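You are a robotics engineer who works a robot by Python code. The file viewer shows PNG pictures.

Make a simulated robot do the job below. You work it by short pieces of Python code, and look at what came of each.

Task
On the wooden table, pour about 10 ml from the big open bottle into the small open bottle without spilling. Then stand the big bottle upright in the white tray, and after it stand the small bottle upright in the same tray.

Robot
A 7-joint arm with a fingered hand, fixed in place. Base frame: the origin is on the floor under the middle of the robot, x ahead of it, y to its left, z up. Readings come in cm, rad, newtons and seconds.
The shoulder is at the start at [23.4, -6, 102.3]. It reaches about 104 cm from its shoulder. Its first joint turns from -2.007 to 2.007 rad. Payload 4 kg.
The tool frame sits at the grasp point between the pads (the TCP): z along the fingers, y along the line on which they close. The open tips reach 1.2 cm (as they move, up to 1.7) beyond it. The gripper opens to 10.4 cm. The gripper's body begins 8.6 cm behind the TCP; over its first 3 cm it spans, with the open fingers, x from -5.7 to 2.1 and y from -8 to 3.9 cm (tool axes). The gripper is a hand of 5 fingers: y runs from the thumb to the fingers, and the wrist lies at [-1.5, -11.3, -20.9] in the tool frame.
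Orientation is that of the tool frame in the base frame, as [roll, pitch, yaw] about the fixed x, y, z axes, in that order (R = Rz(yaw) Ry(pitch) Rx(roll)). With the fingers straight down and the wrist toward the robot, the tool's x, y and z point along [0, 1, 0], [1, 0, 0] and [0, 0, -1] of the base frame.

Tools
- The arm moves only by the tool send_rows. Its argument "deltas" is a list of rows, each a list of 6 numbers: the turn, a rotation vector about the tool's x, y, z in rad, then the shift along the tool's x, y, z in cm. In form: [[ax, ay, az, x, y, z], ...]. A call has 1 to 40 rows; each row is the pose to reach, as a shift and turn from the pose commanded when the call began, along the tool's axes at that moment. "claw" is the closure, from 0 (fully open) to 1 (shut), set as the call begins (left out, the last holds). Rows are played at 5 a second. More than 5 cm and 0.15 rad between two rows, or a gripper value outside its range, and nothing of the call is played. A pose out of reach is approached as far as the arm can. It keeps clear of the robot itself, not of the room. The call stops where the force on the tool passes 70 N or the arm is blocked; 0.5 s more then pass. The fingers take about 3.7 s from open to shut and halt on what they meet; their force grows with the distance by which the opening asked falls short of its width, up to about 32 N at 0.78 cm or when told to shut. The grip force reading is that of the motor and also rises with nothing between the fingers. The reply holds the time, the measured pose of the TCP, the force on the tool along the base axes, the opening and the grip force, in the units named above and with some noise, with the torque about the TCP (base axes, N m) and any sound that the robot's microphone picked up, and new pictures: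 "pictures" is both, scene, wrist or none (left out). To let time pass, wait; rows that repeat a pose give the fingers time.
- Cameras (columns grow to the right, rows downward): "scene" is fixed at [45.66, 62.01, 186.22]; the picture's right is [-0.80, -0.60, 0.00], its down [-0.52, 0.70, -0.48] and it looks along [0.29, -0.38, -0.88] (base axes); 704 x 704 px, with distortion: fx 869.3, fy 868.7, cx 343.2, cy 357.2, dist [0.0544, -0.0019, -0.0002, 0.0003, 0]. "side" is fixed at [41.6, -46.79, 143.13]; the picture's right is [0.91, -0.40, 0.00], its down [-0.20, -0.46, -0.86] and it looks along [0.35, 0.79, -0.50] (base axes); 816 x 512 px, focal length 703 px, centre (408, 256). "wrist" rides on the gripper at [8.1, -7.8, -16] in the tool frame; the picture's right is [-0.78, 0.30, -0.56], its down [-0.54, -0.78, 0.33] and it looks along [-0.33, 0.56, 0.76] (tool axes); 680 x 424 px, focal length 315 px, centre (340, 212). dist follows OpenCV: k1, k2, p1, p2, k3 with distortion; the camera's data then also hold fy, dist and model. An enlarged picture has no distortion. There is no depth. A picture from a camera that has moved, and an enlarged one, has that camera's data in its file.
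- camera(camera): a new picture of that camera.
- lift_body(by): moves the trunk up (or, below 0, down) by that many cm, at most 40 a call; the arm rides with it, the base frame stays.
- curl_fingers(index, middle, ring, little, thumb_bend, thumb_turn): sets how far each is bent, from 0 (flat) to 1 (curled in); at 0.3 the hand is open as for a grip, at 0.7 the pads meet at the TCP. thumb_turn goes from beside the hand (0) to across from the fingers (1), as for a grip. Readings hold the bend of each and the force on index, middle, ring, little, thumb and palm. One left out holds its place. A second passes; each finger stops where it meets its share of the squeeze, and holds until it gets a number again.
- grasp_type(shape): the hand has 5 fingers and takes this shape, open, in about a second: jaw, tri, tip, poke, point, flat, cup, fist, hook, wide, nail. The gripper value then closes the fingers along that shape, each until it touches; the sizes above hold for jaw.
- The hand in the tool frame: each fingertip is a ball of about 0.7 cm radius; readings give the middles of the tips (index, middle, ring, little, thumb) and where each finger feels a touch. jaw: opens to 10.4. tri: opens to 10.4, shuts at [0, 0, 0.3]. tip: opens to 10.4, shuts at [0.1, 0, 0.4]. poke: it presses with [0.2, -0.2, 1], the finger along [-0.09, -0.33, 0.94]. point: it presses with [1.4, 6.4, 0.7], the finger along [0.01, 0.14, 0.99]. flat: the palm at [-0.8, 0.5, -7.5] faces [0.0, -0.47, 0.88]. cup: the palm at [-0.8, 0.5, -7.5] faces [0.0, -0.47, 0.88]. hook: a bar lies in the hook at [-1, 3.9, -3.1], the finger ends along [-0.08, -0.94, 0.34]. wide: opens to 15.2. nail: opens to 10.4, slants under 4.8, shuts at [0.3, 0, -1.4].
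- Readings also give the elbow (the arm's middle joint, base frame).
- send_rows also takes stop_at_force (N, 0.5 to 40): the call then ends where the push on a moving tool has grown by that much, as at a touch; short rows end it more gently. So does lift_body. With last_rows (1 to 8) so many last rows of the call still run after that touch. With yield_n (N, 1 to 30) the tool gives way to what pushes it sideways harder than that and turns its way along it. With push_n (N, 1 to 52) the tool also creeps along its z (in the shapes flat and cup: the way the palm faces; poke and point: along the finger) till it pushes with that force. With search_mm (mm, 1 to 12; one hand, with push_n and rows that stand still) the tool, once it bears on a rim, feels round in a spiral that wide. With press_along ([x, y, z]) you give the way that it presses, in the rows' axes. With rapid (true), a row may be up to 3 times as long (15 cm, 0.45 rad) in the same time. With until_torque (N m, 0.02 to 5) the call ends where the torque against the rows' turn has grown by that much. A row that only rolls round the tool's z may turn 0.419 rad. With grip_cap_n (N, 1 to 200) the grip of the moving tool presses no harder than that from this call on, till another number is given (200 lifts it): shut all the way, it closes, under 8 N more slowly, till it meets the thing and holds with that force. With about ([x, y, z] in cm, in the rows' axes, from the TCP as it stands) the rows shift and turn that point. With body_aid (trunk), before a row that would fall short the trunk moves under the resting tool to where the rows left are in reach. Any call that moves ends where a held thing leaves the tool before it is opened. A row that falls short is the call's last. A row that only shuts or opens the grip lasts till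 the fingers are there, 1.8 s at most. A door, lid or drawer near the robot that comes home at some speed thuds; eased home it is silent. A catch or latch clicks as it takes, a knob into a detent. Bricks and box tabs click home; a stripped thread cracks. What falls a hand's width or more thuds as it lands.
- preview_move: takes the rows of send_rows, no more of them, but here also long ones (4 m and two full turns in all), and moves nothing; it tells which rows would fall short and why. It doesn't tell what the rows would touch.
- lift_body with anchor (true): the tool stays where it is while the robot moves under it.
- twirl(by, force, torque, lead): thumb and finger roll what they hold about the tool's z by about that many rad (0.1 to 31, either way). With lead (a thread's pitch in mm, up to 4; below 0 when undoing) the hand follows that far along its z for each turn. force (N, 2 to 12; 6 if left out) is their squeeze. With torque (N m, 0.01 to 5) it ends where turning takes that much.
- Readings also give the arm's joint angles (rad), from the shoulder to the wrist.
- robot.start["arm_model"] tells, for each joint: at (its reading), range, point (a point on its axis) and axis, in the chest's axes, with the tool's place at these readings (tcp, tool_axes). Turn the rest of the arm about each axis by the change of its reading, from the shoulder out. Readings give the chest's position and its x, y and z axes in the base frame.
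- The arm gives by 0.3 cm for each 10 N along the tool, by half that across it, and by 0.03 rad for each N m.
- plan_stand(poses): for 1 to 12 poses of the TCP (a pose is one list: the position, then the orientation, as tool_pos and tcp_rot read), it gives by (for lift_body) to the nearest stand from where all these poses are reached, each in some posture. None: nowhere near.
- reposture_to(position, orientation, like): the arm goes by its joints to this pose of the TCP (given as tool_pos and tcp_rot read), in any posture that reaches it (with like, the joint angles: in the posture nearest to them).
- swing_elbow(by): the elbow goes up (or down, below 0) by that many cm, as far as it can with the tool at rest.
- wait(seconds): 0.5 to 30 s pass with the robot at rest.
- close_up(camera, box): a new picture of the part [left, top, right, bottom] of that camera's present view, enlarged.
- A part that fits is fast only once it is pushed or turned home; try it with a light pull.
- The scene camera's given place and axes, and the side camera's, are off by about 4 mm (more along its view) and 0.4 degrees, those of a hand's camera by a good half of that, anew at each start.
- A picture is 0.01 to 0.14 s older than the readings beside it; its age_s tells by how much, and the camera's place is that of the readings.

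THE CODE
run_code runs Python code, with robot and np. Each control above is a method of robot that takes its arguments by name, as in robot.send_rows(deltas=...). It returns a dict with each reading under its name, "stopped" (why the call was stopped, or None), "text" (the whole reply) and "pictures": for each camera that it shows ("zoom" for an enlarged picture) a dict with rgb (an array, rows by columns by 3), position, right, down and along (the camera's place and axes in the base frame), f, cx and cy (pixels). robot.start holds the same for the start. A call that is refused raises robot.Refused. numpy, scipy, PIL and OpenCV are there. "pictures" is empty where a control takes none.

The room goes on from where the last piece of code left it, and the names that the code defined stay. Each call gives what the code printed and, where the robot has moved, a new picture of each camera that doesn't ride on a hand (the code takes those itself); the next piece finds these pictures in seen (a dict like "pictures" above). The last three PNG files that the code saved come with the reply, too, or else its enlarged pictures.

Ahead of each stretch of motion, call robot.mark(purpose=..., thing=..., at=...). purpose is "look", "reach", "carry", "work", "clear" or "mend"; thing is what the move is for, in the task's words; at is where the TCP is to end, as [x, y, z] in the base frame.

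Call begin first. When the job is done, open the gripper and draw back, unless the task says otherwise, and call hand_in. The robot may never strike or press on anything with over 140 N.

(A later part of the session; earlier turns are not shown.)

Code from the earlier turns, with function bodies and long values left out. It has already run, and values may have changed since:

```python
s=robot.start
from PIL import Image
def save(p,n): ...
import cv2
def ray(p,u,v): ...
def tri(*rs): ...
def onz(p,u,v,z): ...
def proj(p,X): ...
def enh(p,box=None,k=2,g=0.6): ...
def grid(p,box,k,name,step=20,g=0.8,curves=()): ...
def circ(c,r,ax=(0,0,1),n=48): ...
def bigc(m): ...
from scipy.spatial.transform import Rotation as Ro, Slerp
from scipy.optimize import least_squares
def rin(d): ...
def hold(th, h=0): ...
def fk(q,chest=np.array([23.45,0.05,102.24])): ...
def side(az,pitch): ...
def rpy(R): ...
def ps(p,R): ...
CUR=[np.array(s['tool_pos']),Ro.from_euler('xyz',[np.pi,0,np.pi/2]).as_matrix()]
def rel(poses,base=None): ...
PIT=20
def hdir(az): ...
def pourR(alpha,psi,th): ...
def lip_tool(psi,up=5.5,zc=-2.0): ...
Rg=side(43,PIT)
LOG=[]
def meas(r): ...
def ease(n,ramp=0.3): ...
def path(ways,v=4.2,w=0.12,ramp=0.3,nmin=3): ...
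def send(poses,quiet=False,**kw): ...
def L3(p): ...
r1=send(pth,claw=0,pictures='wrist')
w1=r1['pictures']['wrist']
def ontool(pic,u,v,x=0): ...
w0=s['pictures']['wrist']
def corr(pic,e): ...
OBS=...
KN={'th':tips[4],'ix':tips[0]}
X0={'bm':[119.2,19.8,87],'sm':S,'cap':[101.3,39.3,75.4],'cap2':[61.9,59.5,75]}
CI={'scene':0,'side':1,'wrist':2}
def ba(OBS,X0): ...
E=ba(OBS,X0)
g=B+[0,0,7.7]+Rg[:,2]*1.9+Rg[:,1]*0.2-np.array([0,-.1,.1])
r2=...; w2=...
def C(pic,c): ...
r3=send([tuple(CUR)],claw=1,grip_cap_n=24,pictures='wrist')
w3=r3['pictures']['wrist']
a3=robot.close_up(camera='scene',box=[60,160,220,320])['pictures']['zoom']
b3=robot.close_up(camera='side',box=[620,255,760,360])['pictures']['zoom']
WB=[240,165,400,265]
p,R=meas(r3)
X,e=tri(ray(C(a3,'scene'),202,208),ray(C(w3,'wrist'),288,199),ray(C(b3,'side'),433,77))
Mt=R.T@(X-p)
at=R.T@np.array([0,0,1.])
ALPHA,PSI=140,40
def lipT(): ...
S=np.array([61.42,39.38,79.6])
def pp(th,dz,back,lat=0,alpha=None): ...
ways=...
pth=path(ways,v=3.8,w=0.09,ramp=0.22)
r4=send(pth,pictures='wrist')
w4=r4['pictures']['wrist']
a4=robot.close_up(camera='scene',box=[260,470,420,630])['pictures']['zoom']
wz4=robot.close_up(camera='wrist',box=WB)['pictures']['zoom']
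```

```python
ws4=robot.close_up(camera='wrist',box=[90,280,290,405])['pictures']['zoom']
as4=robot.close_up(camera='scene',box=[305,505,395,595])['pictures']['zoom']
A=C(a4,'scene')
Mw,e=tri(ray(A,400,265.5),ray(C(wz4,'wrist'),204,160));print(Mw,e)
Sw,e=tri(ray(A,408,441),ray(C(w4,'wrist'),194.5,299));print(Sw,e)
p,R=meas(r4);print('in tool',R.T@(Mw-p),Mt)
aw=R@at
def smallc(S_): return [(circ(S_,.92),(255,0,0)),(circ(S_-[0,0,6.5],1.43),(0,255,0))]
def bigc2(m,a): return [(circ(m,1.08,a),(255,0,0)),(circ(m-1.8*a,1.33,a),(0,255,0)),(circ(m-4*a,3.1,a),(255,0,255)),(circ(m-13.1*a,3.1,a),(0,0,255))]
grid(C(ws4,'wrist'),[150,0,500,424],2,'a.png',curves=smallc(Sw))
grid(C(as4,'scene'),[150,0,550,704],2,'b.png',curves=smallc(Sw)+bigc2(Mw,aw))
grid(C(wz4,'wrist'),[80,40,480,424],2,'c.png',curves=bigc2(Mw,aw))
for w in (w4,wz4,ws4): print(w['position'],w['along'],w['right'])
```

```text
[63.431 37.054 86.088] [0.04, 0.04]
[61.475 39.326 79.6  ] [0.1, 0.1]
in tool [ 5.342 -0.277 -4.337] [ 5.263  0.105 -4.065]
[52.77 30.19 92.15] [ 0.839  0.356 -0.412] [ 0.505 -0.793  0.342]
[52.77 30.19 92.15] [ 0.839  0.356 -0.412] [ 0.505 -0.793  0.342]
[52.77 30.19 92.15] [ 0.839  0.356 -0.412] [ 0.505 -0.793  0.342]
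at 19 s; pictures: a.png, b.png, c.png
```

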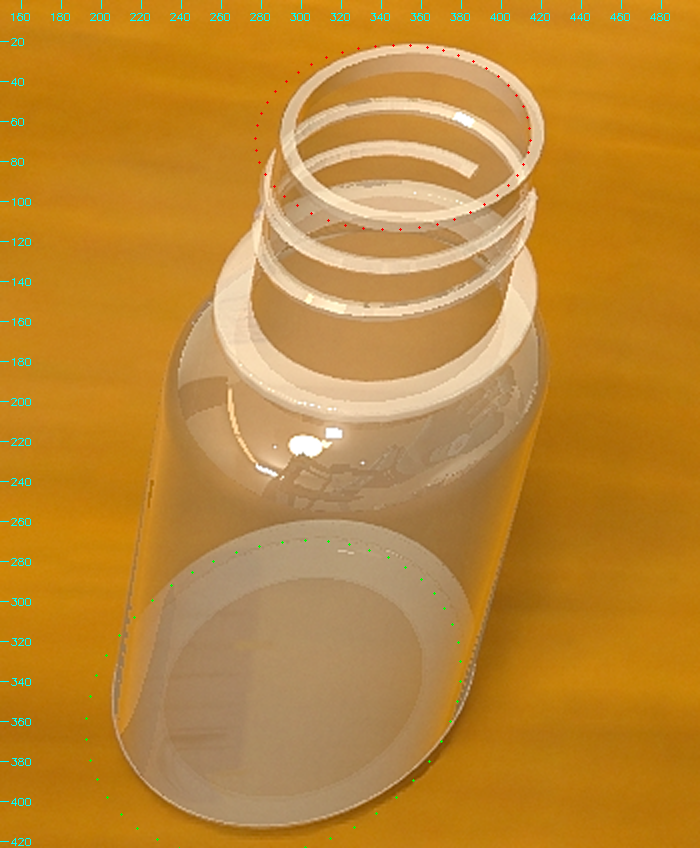

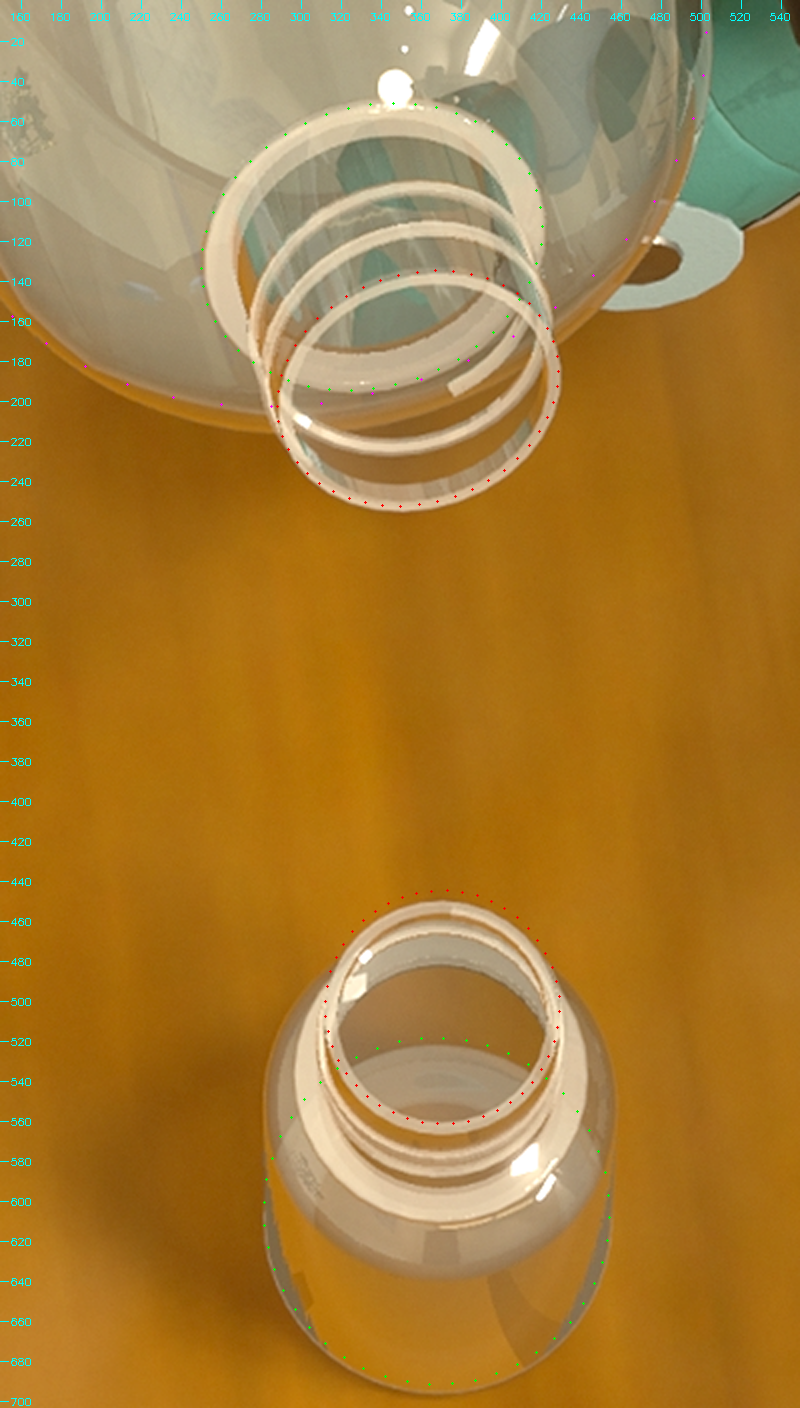

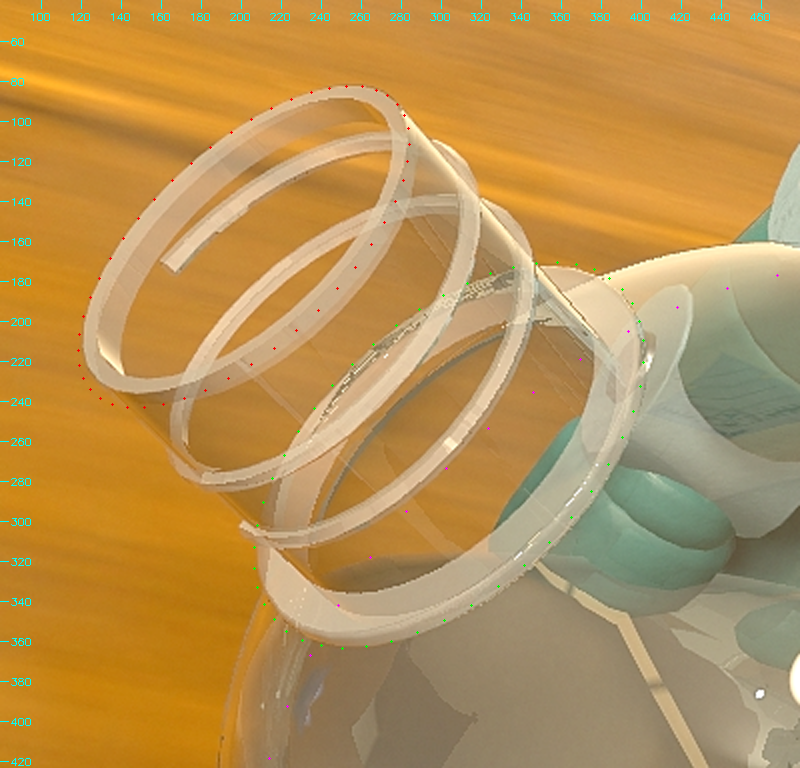

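```python
def bbox(pic,c,r,a):
    uv=proj(pic,circ(c,r,a,180));return np.array([uv[:,0].min(),uv[:,0].max(),uv[:,1].min(),uv[:,1].max()])
def unit(v): v=np.array(v,float);return v/np.linalg.norm(v)
def axv(az,th): return hdir(az)*np.sin(np.radians(th))+np.array([0,0,np.cos(np.radians(th))])
names=list(X0);sig=np.r_[[.4,.4,.7,.007,.007,.007]*2,[.22,.22,.35,.004,.004,.004]]
OBS2=OBS+[('wrist',w2,'bm',284,203,1.5),('wrist',w4,'cap2',38,194,1.5)]
UP=np.array([0,0,1.])
def f(x):
    pts=dict(KN);pts.update({n:x[18+3*i:21+3*i] for i,n in enumerate(names)})
    cw=lambda p:corr(p,x[12:18]);cs=lambda p:corr(p,x[0:6])
    M=x[30:33];a=axv(x[33],x[34]);rb,rs,rrb,drb,rbot,dbot=x[35:41];S_=pts['sm']
    res=[(bbox(cw(wz4),M,rb,a)-[121.5,286,82,236.5])/1.5,(bbox(cs(as4),M,rb,a)-[287,430.5,133,255.5]),
     (bbox(cw(wz4),M-drb*a,rrb,a)-[210.5,401.5,174.5,360.5])/2,(bbox(cs(as4),M-drb*a,rrb,a)-[251,422,50,196])/1.5,
     (bbox(cw(ws4),S_,rs,UP)-[289.5,422,21.5,110.5])/1.5,(bbox(cs(as4),S_,rs,UP)-[313,429.5,449.5,567]),
     (bbox(cw(ws4),S_-dbot*UP,rbot,UP)-[206,388,259,413])/2,(bbox(cs(as4),S_-dbot*UP,rbot,UP)-[281,456,521,696])/1.5]
    return np.r_[x[:18]/sig,np.concatenate([(proj(corr(pic,x[6*CI[c]:6*CI[c]+6]),pts[n])[0]-[u,v])/(2*sg) for c,pic,n,u,v,sg in OBS2]),np.concatenate(res)]
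o=least_squares(f,np.r_[E[:30],Mw,140,55,1.08,.9,1.33,1.8,1.4,6.5]);x=o.x;sdv=np.sqrt(np.diag(np.linalg.inv(o.jac.T@o.jac)))
print(x[:18].reshape(3,6));print(x[18:30].reshape(4,3));print(x[30:],sdv[30:]);print(o.fun[-32:].reshape(-1,4));print(o.fun[18:-32].reshape(-1,2).T)
print('Mt',R.T@(x[30:33]-p),'at',R.T@axv(x[33],x[34]),at)
# camera pose in the tool frame, per reading
for r_,w_ in ((s,w0),(r1,w1),(r2,w2),(r3,w3),(r4,w4)):
    p_,R_=meas(r_);print(R_.T@(w_['position']-p_),R_.T@w_['along'],R_.T@w_['right'])
```

```text
[[-0.215  0.17   0.163 -0.004 -0.002  0.004]
 [ 0.072  0.075  0.128 -0.002  0.002 -0.005]
 [ 0.176 -0.039 -0.259  0.002  0.002  0.   ]]
[[119.648  20.151  86.437]
 [ 61.633  39.475  79.366]
 [101.907  39.784  74.492]
 [ 62.264  59.732  74.393]]
[ 63.585  37.193  86.058 139.157  53.574   1.098   0.921   1.334   1.875   1.443   6.423] [0.176 0.156 0.18  0.651 0.4   0.009 0.008 0.012 0.024 0.012 0.068]
[[-0.073  0.657 -0.246  0.258]
 [ 0.069 -0.028  0.773 -0.224]
 [-0.56  -0.147  0.364 -0.37 ]
 [-0.195  0.116 -0.321 -0.369]
 [-0.234 -0.251 -0.09   0.081]
 [-0.448  0.229  0.227 -0.544]
 [-0.018  0.571 -0.032 -0.032]
 [ 0.379 -0.021  0.196  0.165]]
[[-0.012  0.021  0.301  0.23   0.082 -0.091 -0.04  -0.048  0.438  0.002  0.12   0.075  0.14   0.083  0.33  -0.374 -0.019  0.008 -0.052]
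 [-0.218 -0.078 -0.034 -0.476  0.157  0.025  0.169  0.094 -0.242 -0.17  -0.188 -0.072  0.176 -0.437  0.267  0.117 -0.056  0.297  0.185]]
Mt [ 5.35  -0.125 -4.193] at [ 0.936  0.027 -0.352] [ 0.939  0.005 -0.344]
[  8.114  -7.609 -16.008] [-0.336  0.556  0.76 ] [-0.775  0.295 -0.558]
[  8.088  -7.75  -16.03 ] [-0.334  0.555  0.762] [-0.778  0.295 -0.555]
[  8.137  -7.736 -15.967] [-0.336  0.556  0.76 ] [-0.777  0.293 -0.558]
[  8.026  -7.774 -15.944] [-0.335  0.556  0.761] [-0.776  0.295 -0.557]
[  8.123  -7.723 -15.927] [-0.337  0.556  0.76 ] [-0.776  0.293 -0.559]
at 19 s; pictures: none, as the robot has not moved
```

```python
E=x[:30].copy();S=x[21:24].copy()
Mc=CUR[1].T@(x[30:33]-CUR[0]);ac=CUR[1].T@axv(x[33],x[34]);Rref=CUR[1].copy();AZ=x[33];TH0=x[34]
def pose(th,dz,back,lat=0):
    R=Ro.from_rotvec(np.cross(UP,hdir(AZ))*np.radians(th-TH0)).as_matrix()@Rref
    lip=S+dz*UP-back*hdir(AZ)+lat*hdir(AZ+90)
    M=lip-1.0*axv(AZ,th+90)
    return (M-R@Mc,R)
def state(M,th):
    lip=M+axv(AZ,th+90)-S;return np.array([th,lip[2],-lip@hdir(AZ),lip@hdir(AZ+90)])
ST=state(x[30:33],TH0);print(ST)
def glide(to,n,ramp=0.4,hold=0,**kw):
    global ST
    to=np.array(to,float);ps_=[pose(*(ST+(to-ST)*t)) for t in ease(n,ramp)];ps_+=[ps_[-1]]*hold
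    r=send(ps_,**kw);ST=to;return r
tgt=[73,1.2,0.35,0]
robot.mark(purpose='work',thing='pour from the big open bottle into the small open bottle',at=L3(pose(*tgt)[0]))
r5=glide(tgt,13,pictures='wrist')
w5=r5['pictures']['wrist'];save(w5,'w.png')
WB2=[215,175,375,275]
wz5=robot.close_up(camera='wrist',box=WB2)['pictures']['zoom']
as5=robot.close_up(camera='scene',box=[305,505,395,595])['pictures']['zoom']
Mw=CUR[0]+CUR[1]@Mc;aw=CUR[1]@ac
cv=[(circ(S,.92),(255,0,0)),(circ(Mw,1.1,aw),(255,0,0))]
grid(C(wz5,'wrist'),[0,0,680,424],2,'a.png',curves=cv);grid(C(as5,'scene'),[100,100,600,704],2,'b.png',curves=cv)
```

```text
[53.574  5.887  2.376  0.45 ]
clock: 21.8
tool_pos: [67.55, 36.53, 78.33]
tcp_rot: [2.479, -0.002, 2.224]
force: [-1.0, 0.2, -3.1]
ft_torque: [0.1, 0.02, -0.01]
grip_width: 3.75
grasp_force: 24.1
shape: jaw
bend: [0.6, 0.57, 0.53, 0.52, 0.52, 1.0]
finger forces: [18.7, 6.4, 2.4, 0.8, 29.1, 0.0]
fingertips: [[0.57, 2.02, 0.26], [-0.97, 2.29, 0.39], [-2.73, 2.96, 0.08], [-4.32, 3.3, -1.16], [0.13, -3.03, 0.17]]
touch: [[0.67, 2.7, -1.87], [-1.11, 2.05, 0.04], [-2.72, 2.53, -0.08], [-4.22, 2.78, -1.12], [0.03, -3.31, -2.44]]
joint angles: [-0.443, 0.955, 0.384, 2.253, 0.099, -1.356, -0.314]
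elbow: [55.78, 11.1, 124.0]
joints allow a turn about the tool's z of: [5.061, -4.538]
trunk travel left (down, up): [-55.8, 35.2]
chest position: [23.58, 0.1, 102.25]
chest axes: [[1.0, 0.0, -0.0011], [0.0, 1.0, -0.0004], [0.0011, 0.0004, 1.0]]
err [0.1   0.016 0.229] [0.131 0.124 0.174]
at 22 s; pictures: scene, side, w.png, a.png, b.png
```

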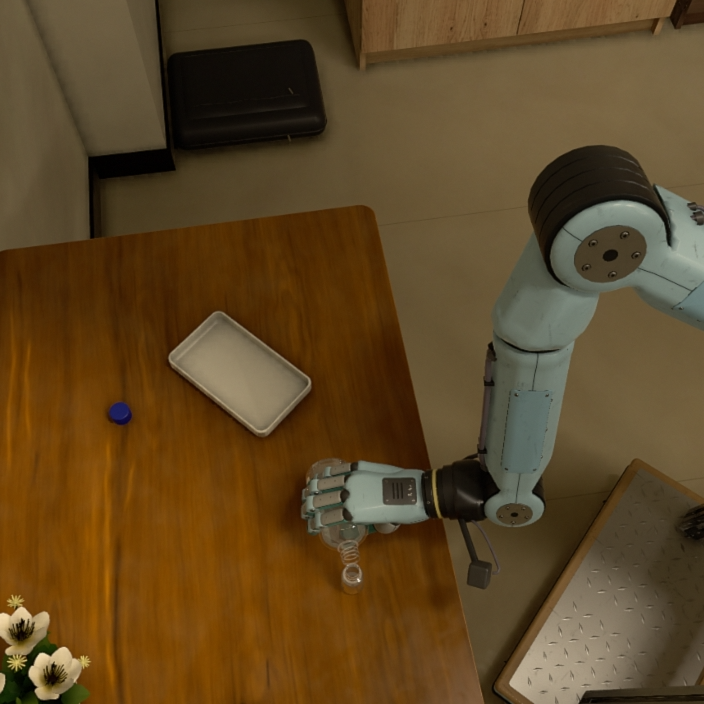

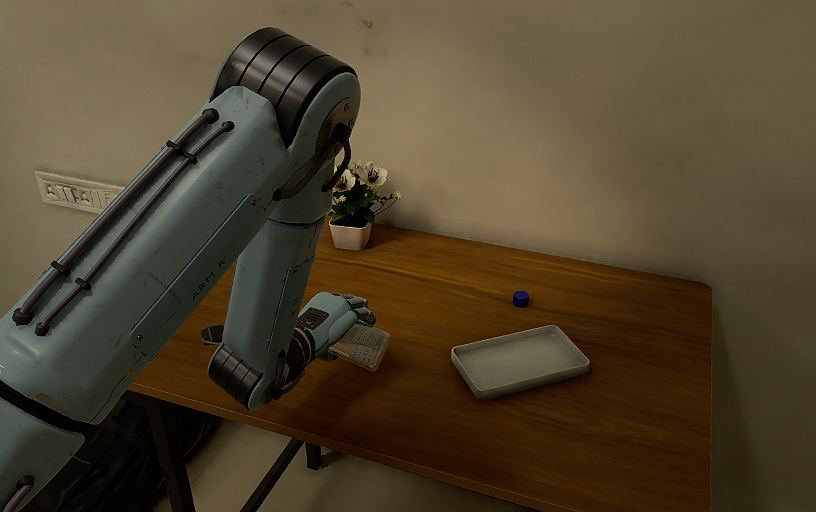

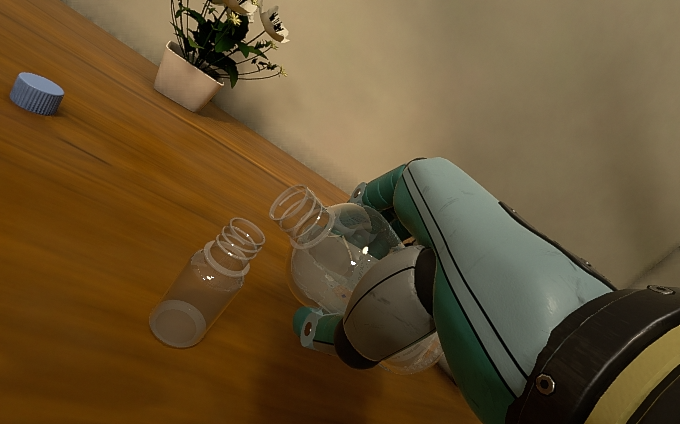

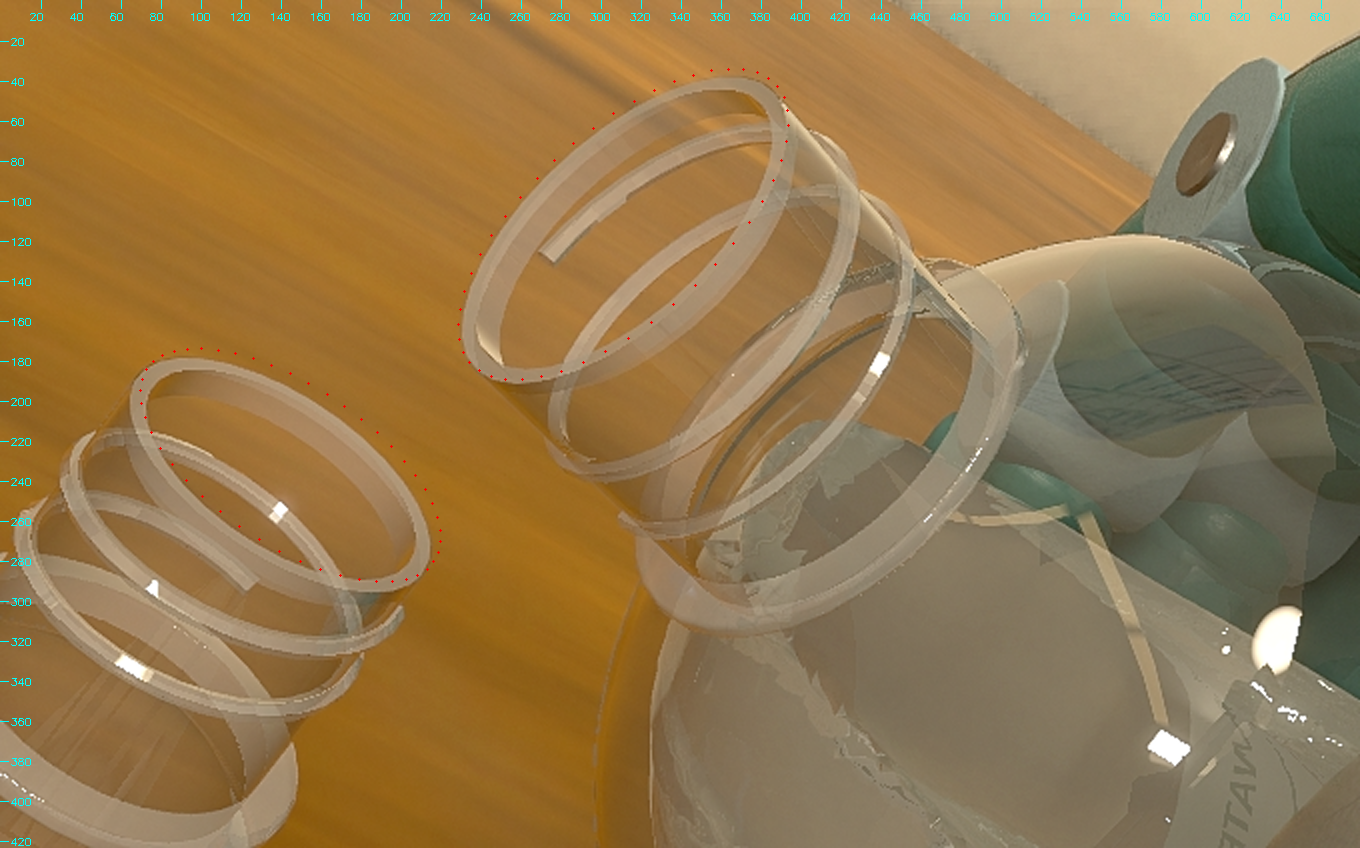

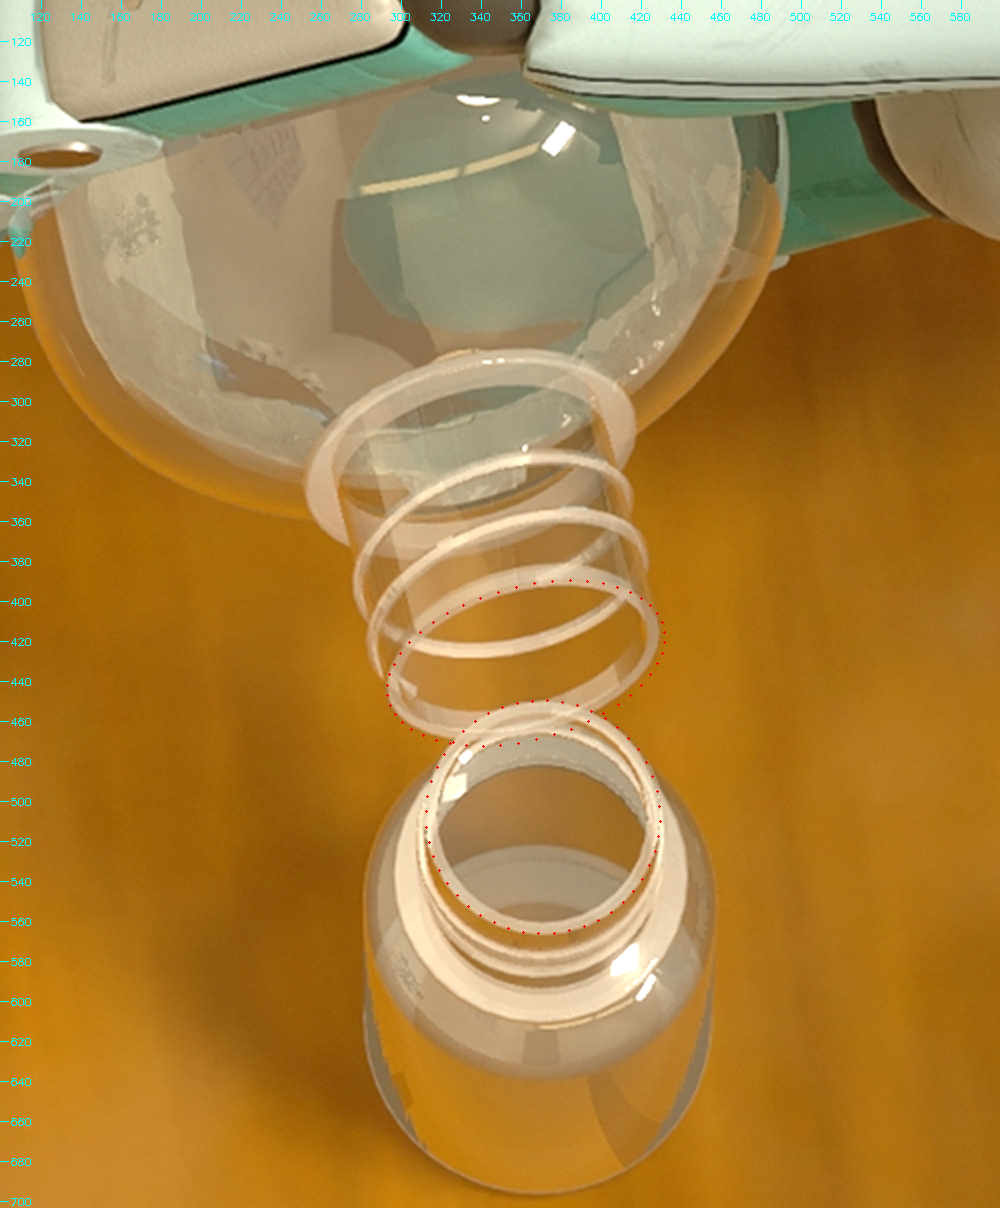

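```python
def relfit(wp,bw,sw,sp,bs,ss=[313,429.5,449.5,567]):
    def f(y):
        a=axv(y[6],y[7]);wq=C(wp,'wrist');wq['position']=wq['position']+y[8:11];sq=C(sp,'scene')
        return np.r_[(bbox(wq,y[:3],1.098,a)-bw)/1.5,(bbox(wq,y[3:6],.921,UP)-sw)/1.5,bbox(sq,y[:3],1.098,a)-bs,bbox(sq,y[3:6],.921,UP)-ss,y[8:11]/.1]
    o=least_squares(f,np.r_[CUR[0]+CUR[1]@Mc,S,AZ,ST[0],0,0,0]);y=o.x
    lip=y[:3]+axv(y[6],y[7]+90)-y[3:6]
    print(y,'rms',np.sqrt(np.mean(o.fun**2)));return np.array([y[7],lip[2],-lip@hdir(AZ),lip@hdir(AZ+90)])
real=relfit(wz5,[231,396,37,191],[64.5,215,178,295.5],as5,[293.5,430,382,469]);print('real',real,'cmd',ST)
OFF=real-ST;OFF[0]=0
WB3=[110,170,410,357]
def board(pic,k=60,h0=-1.6,h1=9.6,wd=2.6):
    q=C(pic,'wrist');d=S-q['position'];d[2]=0;d=unit(d);e=np.cross(d,UP)
    u=np.arange(-wd,wd,1/k);h=np.arange(h1,h0,-1/k);U,H=np.meshgrid(u,h)
    X=(S-6.42*UP)+U.reshape(-1,1)*e+H.reshape(-1,1)*UP;uv=proj(q,X).astype('float32').reshape(*U.shape,2)
    return cv2.remap(np.asarray(pic['rgb']).astype('uint8'),uv[...,0],uv[...,1],cv2.INTER_CUBIC),u,h
if np.abs(OFF).max()<0.3:
    tgt=np.array([75.5,0.7,0.22,0])-OFF
    robot.mark(purpose='work',thing='pour from the big open bottle into the small open bottle',at=L3(pose(*tgt)[0]))
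    r6=glide(tgt,6)
    wf6=robot.close_up(camera='wrist',box=WB3)['pictures']['zoom']
    wz6=robot.close_up(camera='wrist',box=WB2)['pictures']['zoom']
    as6=robot.close_up(camera='scene',box=[305,505,395,595])['pictures']['zoom']
    grid(C(wz6,'wrist'),[0,0,680,424],2,'a.png');grid(C(as6,'scene'),[200,250,500,704],2,'b.png')
    Image.fromarray(np.clip(board(wf6)[0]*1.7,0,255).astype('uint8')).save('c.png')
```

```text
[ 62.184  38.99   81.499  61.647  39.451  79.264 141.181  71.798  -0.035  -0.073   0.014] rms 0.4698618724359986
real [71.798  1.285  0.395  0.008] cmd [73.    1.2   0.35  0.  ]
clock: 23.5
tool_pos: [67.48, 36.45, 77.94]
tcp_rot: [2.474, 0.039, 2.225]
force: [0.3, 0.3, -2.9]
ft_torque: [0.06, 0.0, -0.03]
grip_width: 3.75
grasp_force: 23.8
shape: jaw
bend: [0.6, 0.57, 0.53, 0.52, 0.52, 1.0]
finger forces: [18.7, 6.4, 2.4, 0.7, 29.1, 0.0]
fingertips: [[0.57, 2.02, 0.26], [-0.97, 2.29, 0.39], [-2.73, 2.96, 0.08], [-4.32, 3.3, -1.16], [0.13, -3.03, 0.17]]
touch: [[0.75, 2.66, -1.83], [-1.13, 2.01, 0.05], [-2.67, 2.45, -0.04], [-4.27, 2.75, -1.1], [-0.04, -3.33, -2.46]]
joint angles: [-0.464, 0.96, 0.372, 2.25, 0.117, -1.375, -0.349]
elbow: [55.73, 11.83, 123.29]
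joints allow a turn about the tool's z of: [5.061, -4.538]
trunk travel left (down, up): [-55.8, 35.2]
chest position: [23.49, 0.07, 102.39]
chest axes: [[1.0, 0.0, -0.0011], [0.0, 1.0, -0.0005], [0.0011, 0.0005, 1.0]]
err [ 0.081 -0.118  0.161] [0.069 0.365 0.232]
at 24 s; pictures: scene, side, a.png, b.png, c.png
```

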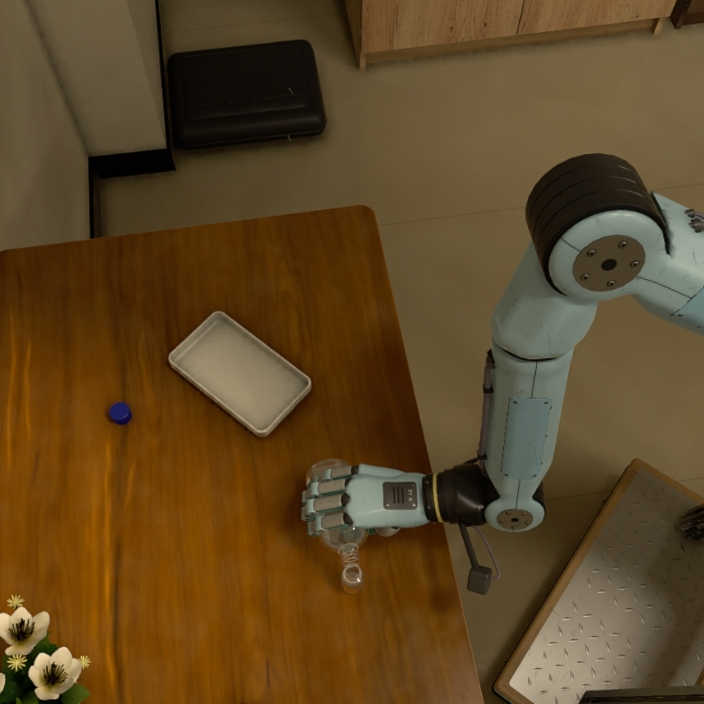

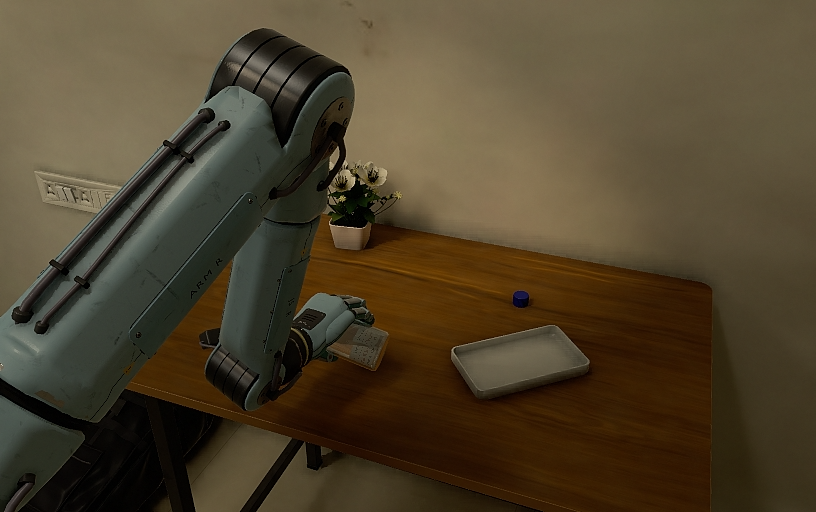

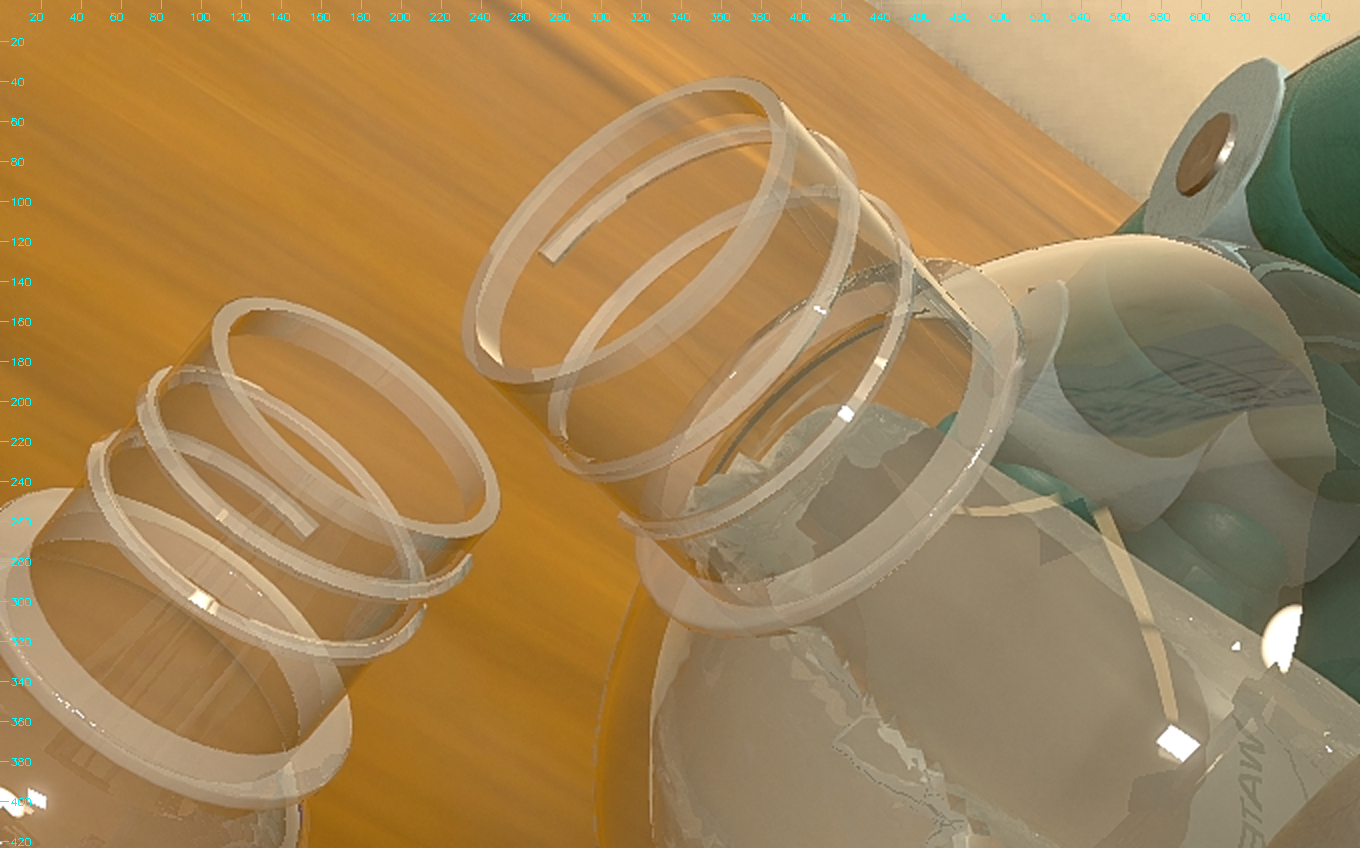

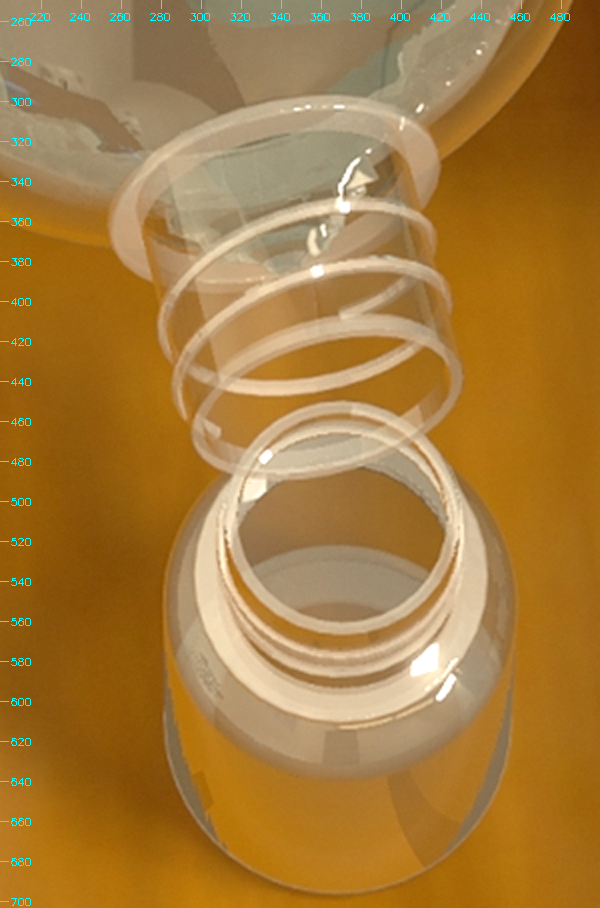

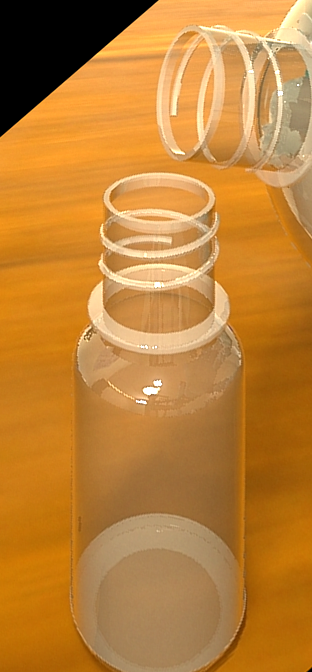

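```python
real=relfit(wz6,[231,396,37,191],[105,250,147.5,268],as6,[295,430.5,406,489]);print('real',real,'cmd',ST)
OFF=real-ST;OFF[0]=0
REF,UU,HH=board(wf6)
def level(pic):
    b=board(pic)[0];A_=cv2.GaussianBlur(b.astype('float32'),(0,0),2.5);B_=cv2.GaussianBlur(REF.astype('float32'),(0,0),2.5)
    bg=(np.abs(UU)[None,:]>1.7)&(np.abs(UU)[None,:]<2.3)&(HH[:,None]>0.5)&(HH[:,None]<5)
    A_=A_*(B_[bg].sum()/A_[bg].sum());D=np.abs(A_-B_).max(2)
    tops=[]
    for lo,hi in((-1.0,-0.55),(0.55,1.0)):
        pr=(D[:,(UU>lo)&(UU<hi)]>7).mean(1);m=(HH<3.7)&(HH>-0.6)
        sc_=np.cumsum((pr[m]-0.35)[::-1]);i=sc_.argmax();tops.append(HH[m][::-1][i] if sc_[i]>3 else -1)
    ch=(D[(HH<3.4)&(HH>-0.8)][:,np.abs(UU)<1.1]>7).mean()
    return max(0,(np.mean(tops)-0.8)*5.73),ch,tops,b
FR=[]
def look():
    r=robot.close_up(camera='wrist',box=WB3);pic=r['pictures']['zoom'];v,ch,tops,b=level(pic)
    FR.append((r.get('clock'),ST[0],pic,b));print(len(FR)-1,r.get('clock'),round(ST[0],2),'ml',round(v,1),'changed',round(ch,3),np.round(tops,2));return v,ch
def strip(idx,name):
    Image.fromarray(np.clip(np.hstack([FR[i][3] for i in idx])*1.7,0,255).astype('uint8')).save(name)
base=np.array([0,0.65,0.22,0])-OFF
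robot.mark(purpose='work',thing='pour from the big open bottle into the small open bottle',at=L3(pose(*(base+[79,0,0,0]))[0]))
glide(base+[77.2,0,0,0],5,quiet=True);v,ch=look()
while ch<0.04 and ST[0]<78.7:
    glide(ST+[0.4,0,0,0],2,quiet=True);v,ch=look()
if ch>=0.04:
    for i in range(3):
        robot.wait(seconds=0.5);v,ch=look()
        if v>6.5: glide(ST-[2,0,0,0],3,quiet=True);look();break
print(LOG[-1][0]);strip(range(max(0,len(FR)-5),len(FR)),'c.png')
grid(FR[-1][2],[200,0,560,260],3,'a.png')
```

```text
[ 62.049  39.144  80.983  61.65   39.445  79.243 142.129  74.071  -0.028  -0.003  -0.   ] rms 0.49452523839274554
real [74.071  0.779  0.224 -0.019] cmd [75.5    0.615  0.175 -0.008]
0 None 77.2 ml 0 changed 0.135 [-1 -1]
1 None 77.2 ml 0 changed 0.112 [-1.   -0.17]
2 None 77.2 ml 0 changed 0.113 [-1.   -0.17]
3 None 77.2 ml 0 changed 0.114 [-1.   -0.17]
25.5
at 27 s; pictures: scene, side, c.png, a.png
```

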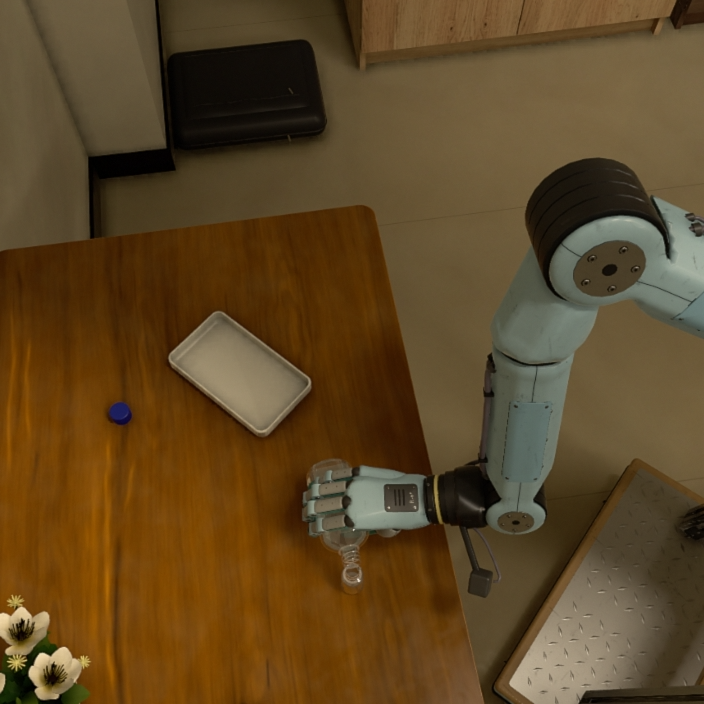

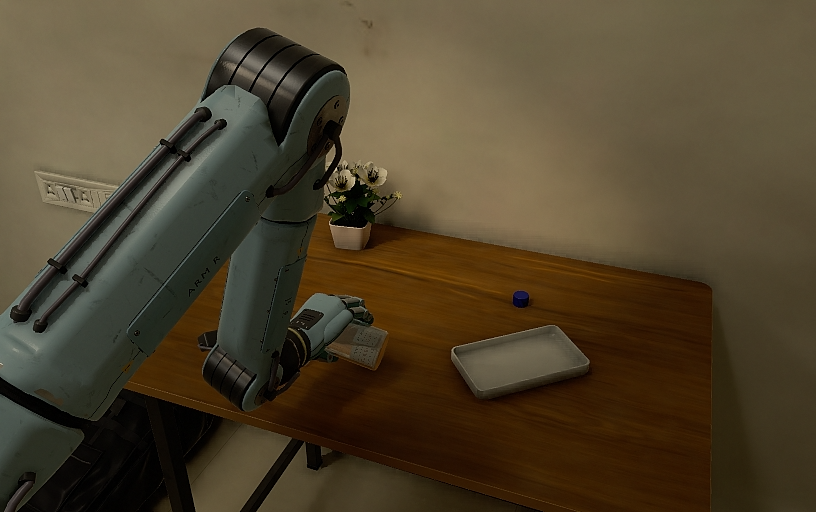

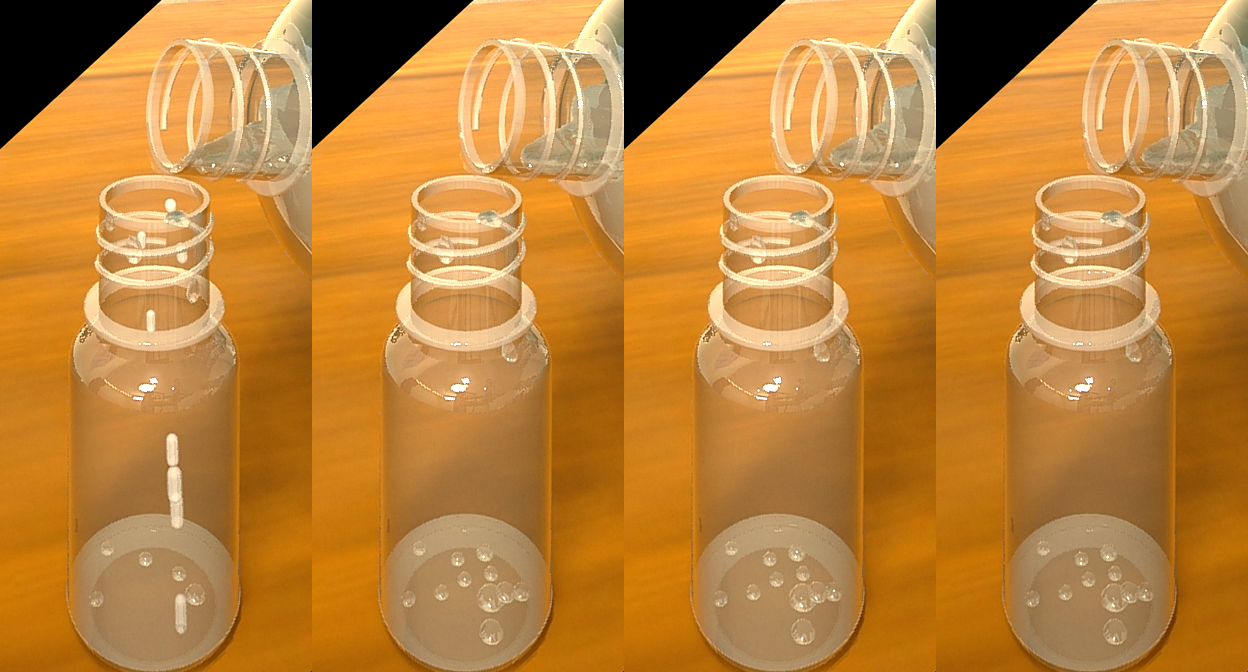

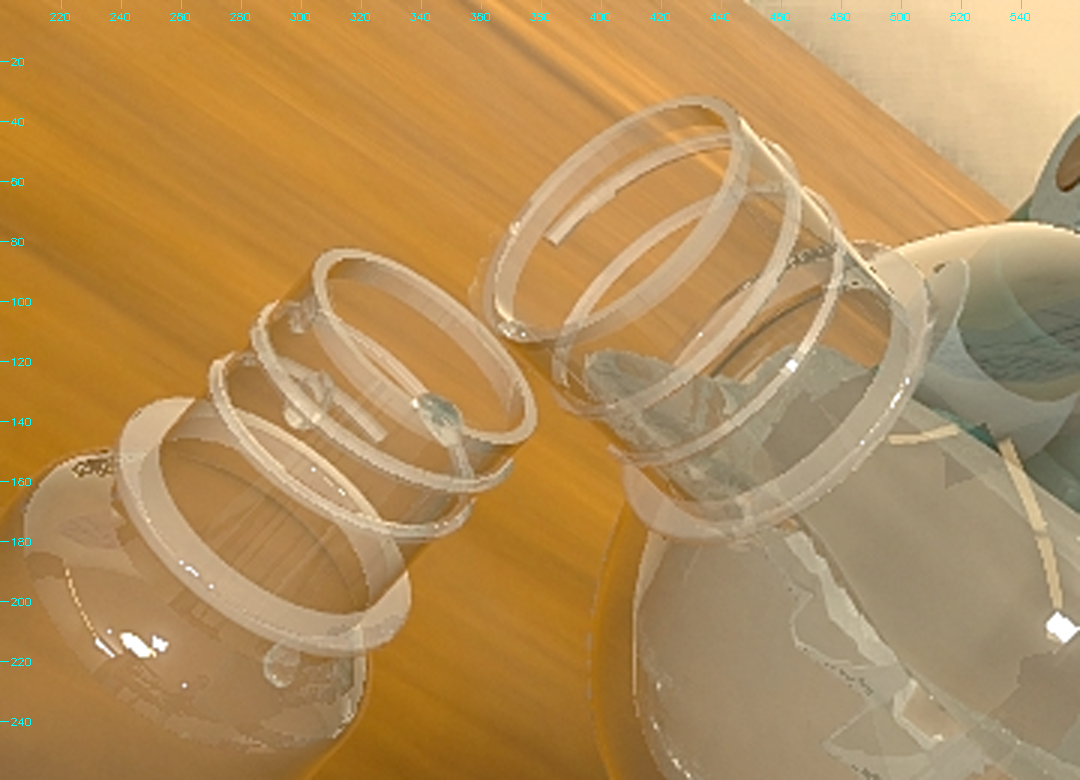

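```python
wz7=robot.close_up(camera='wrist',box=WB2)['pictures']['zoom']
as7=robot.close_up(camera='scene',box=[305,505,395,595])['pictures']['zoom']
wf7=robot.close_up(camera='wrist',box=[60,140,460,390])['pictures']['zoom']
grid(C(wz7,'wrist'),[0,0,680,424],2,'a.png');grid(C(as7,'scene'),[240,300,480,704],3,'b.png');grid(wf7,[0,0,680,424],2,'c.png')
```

```text
at 27 s; pictures: a.png, b.png, c.png
```

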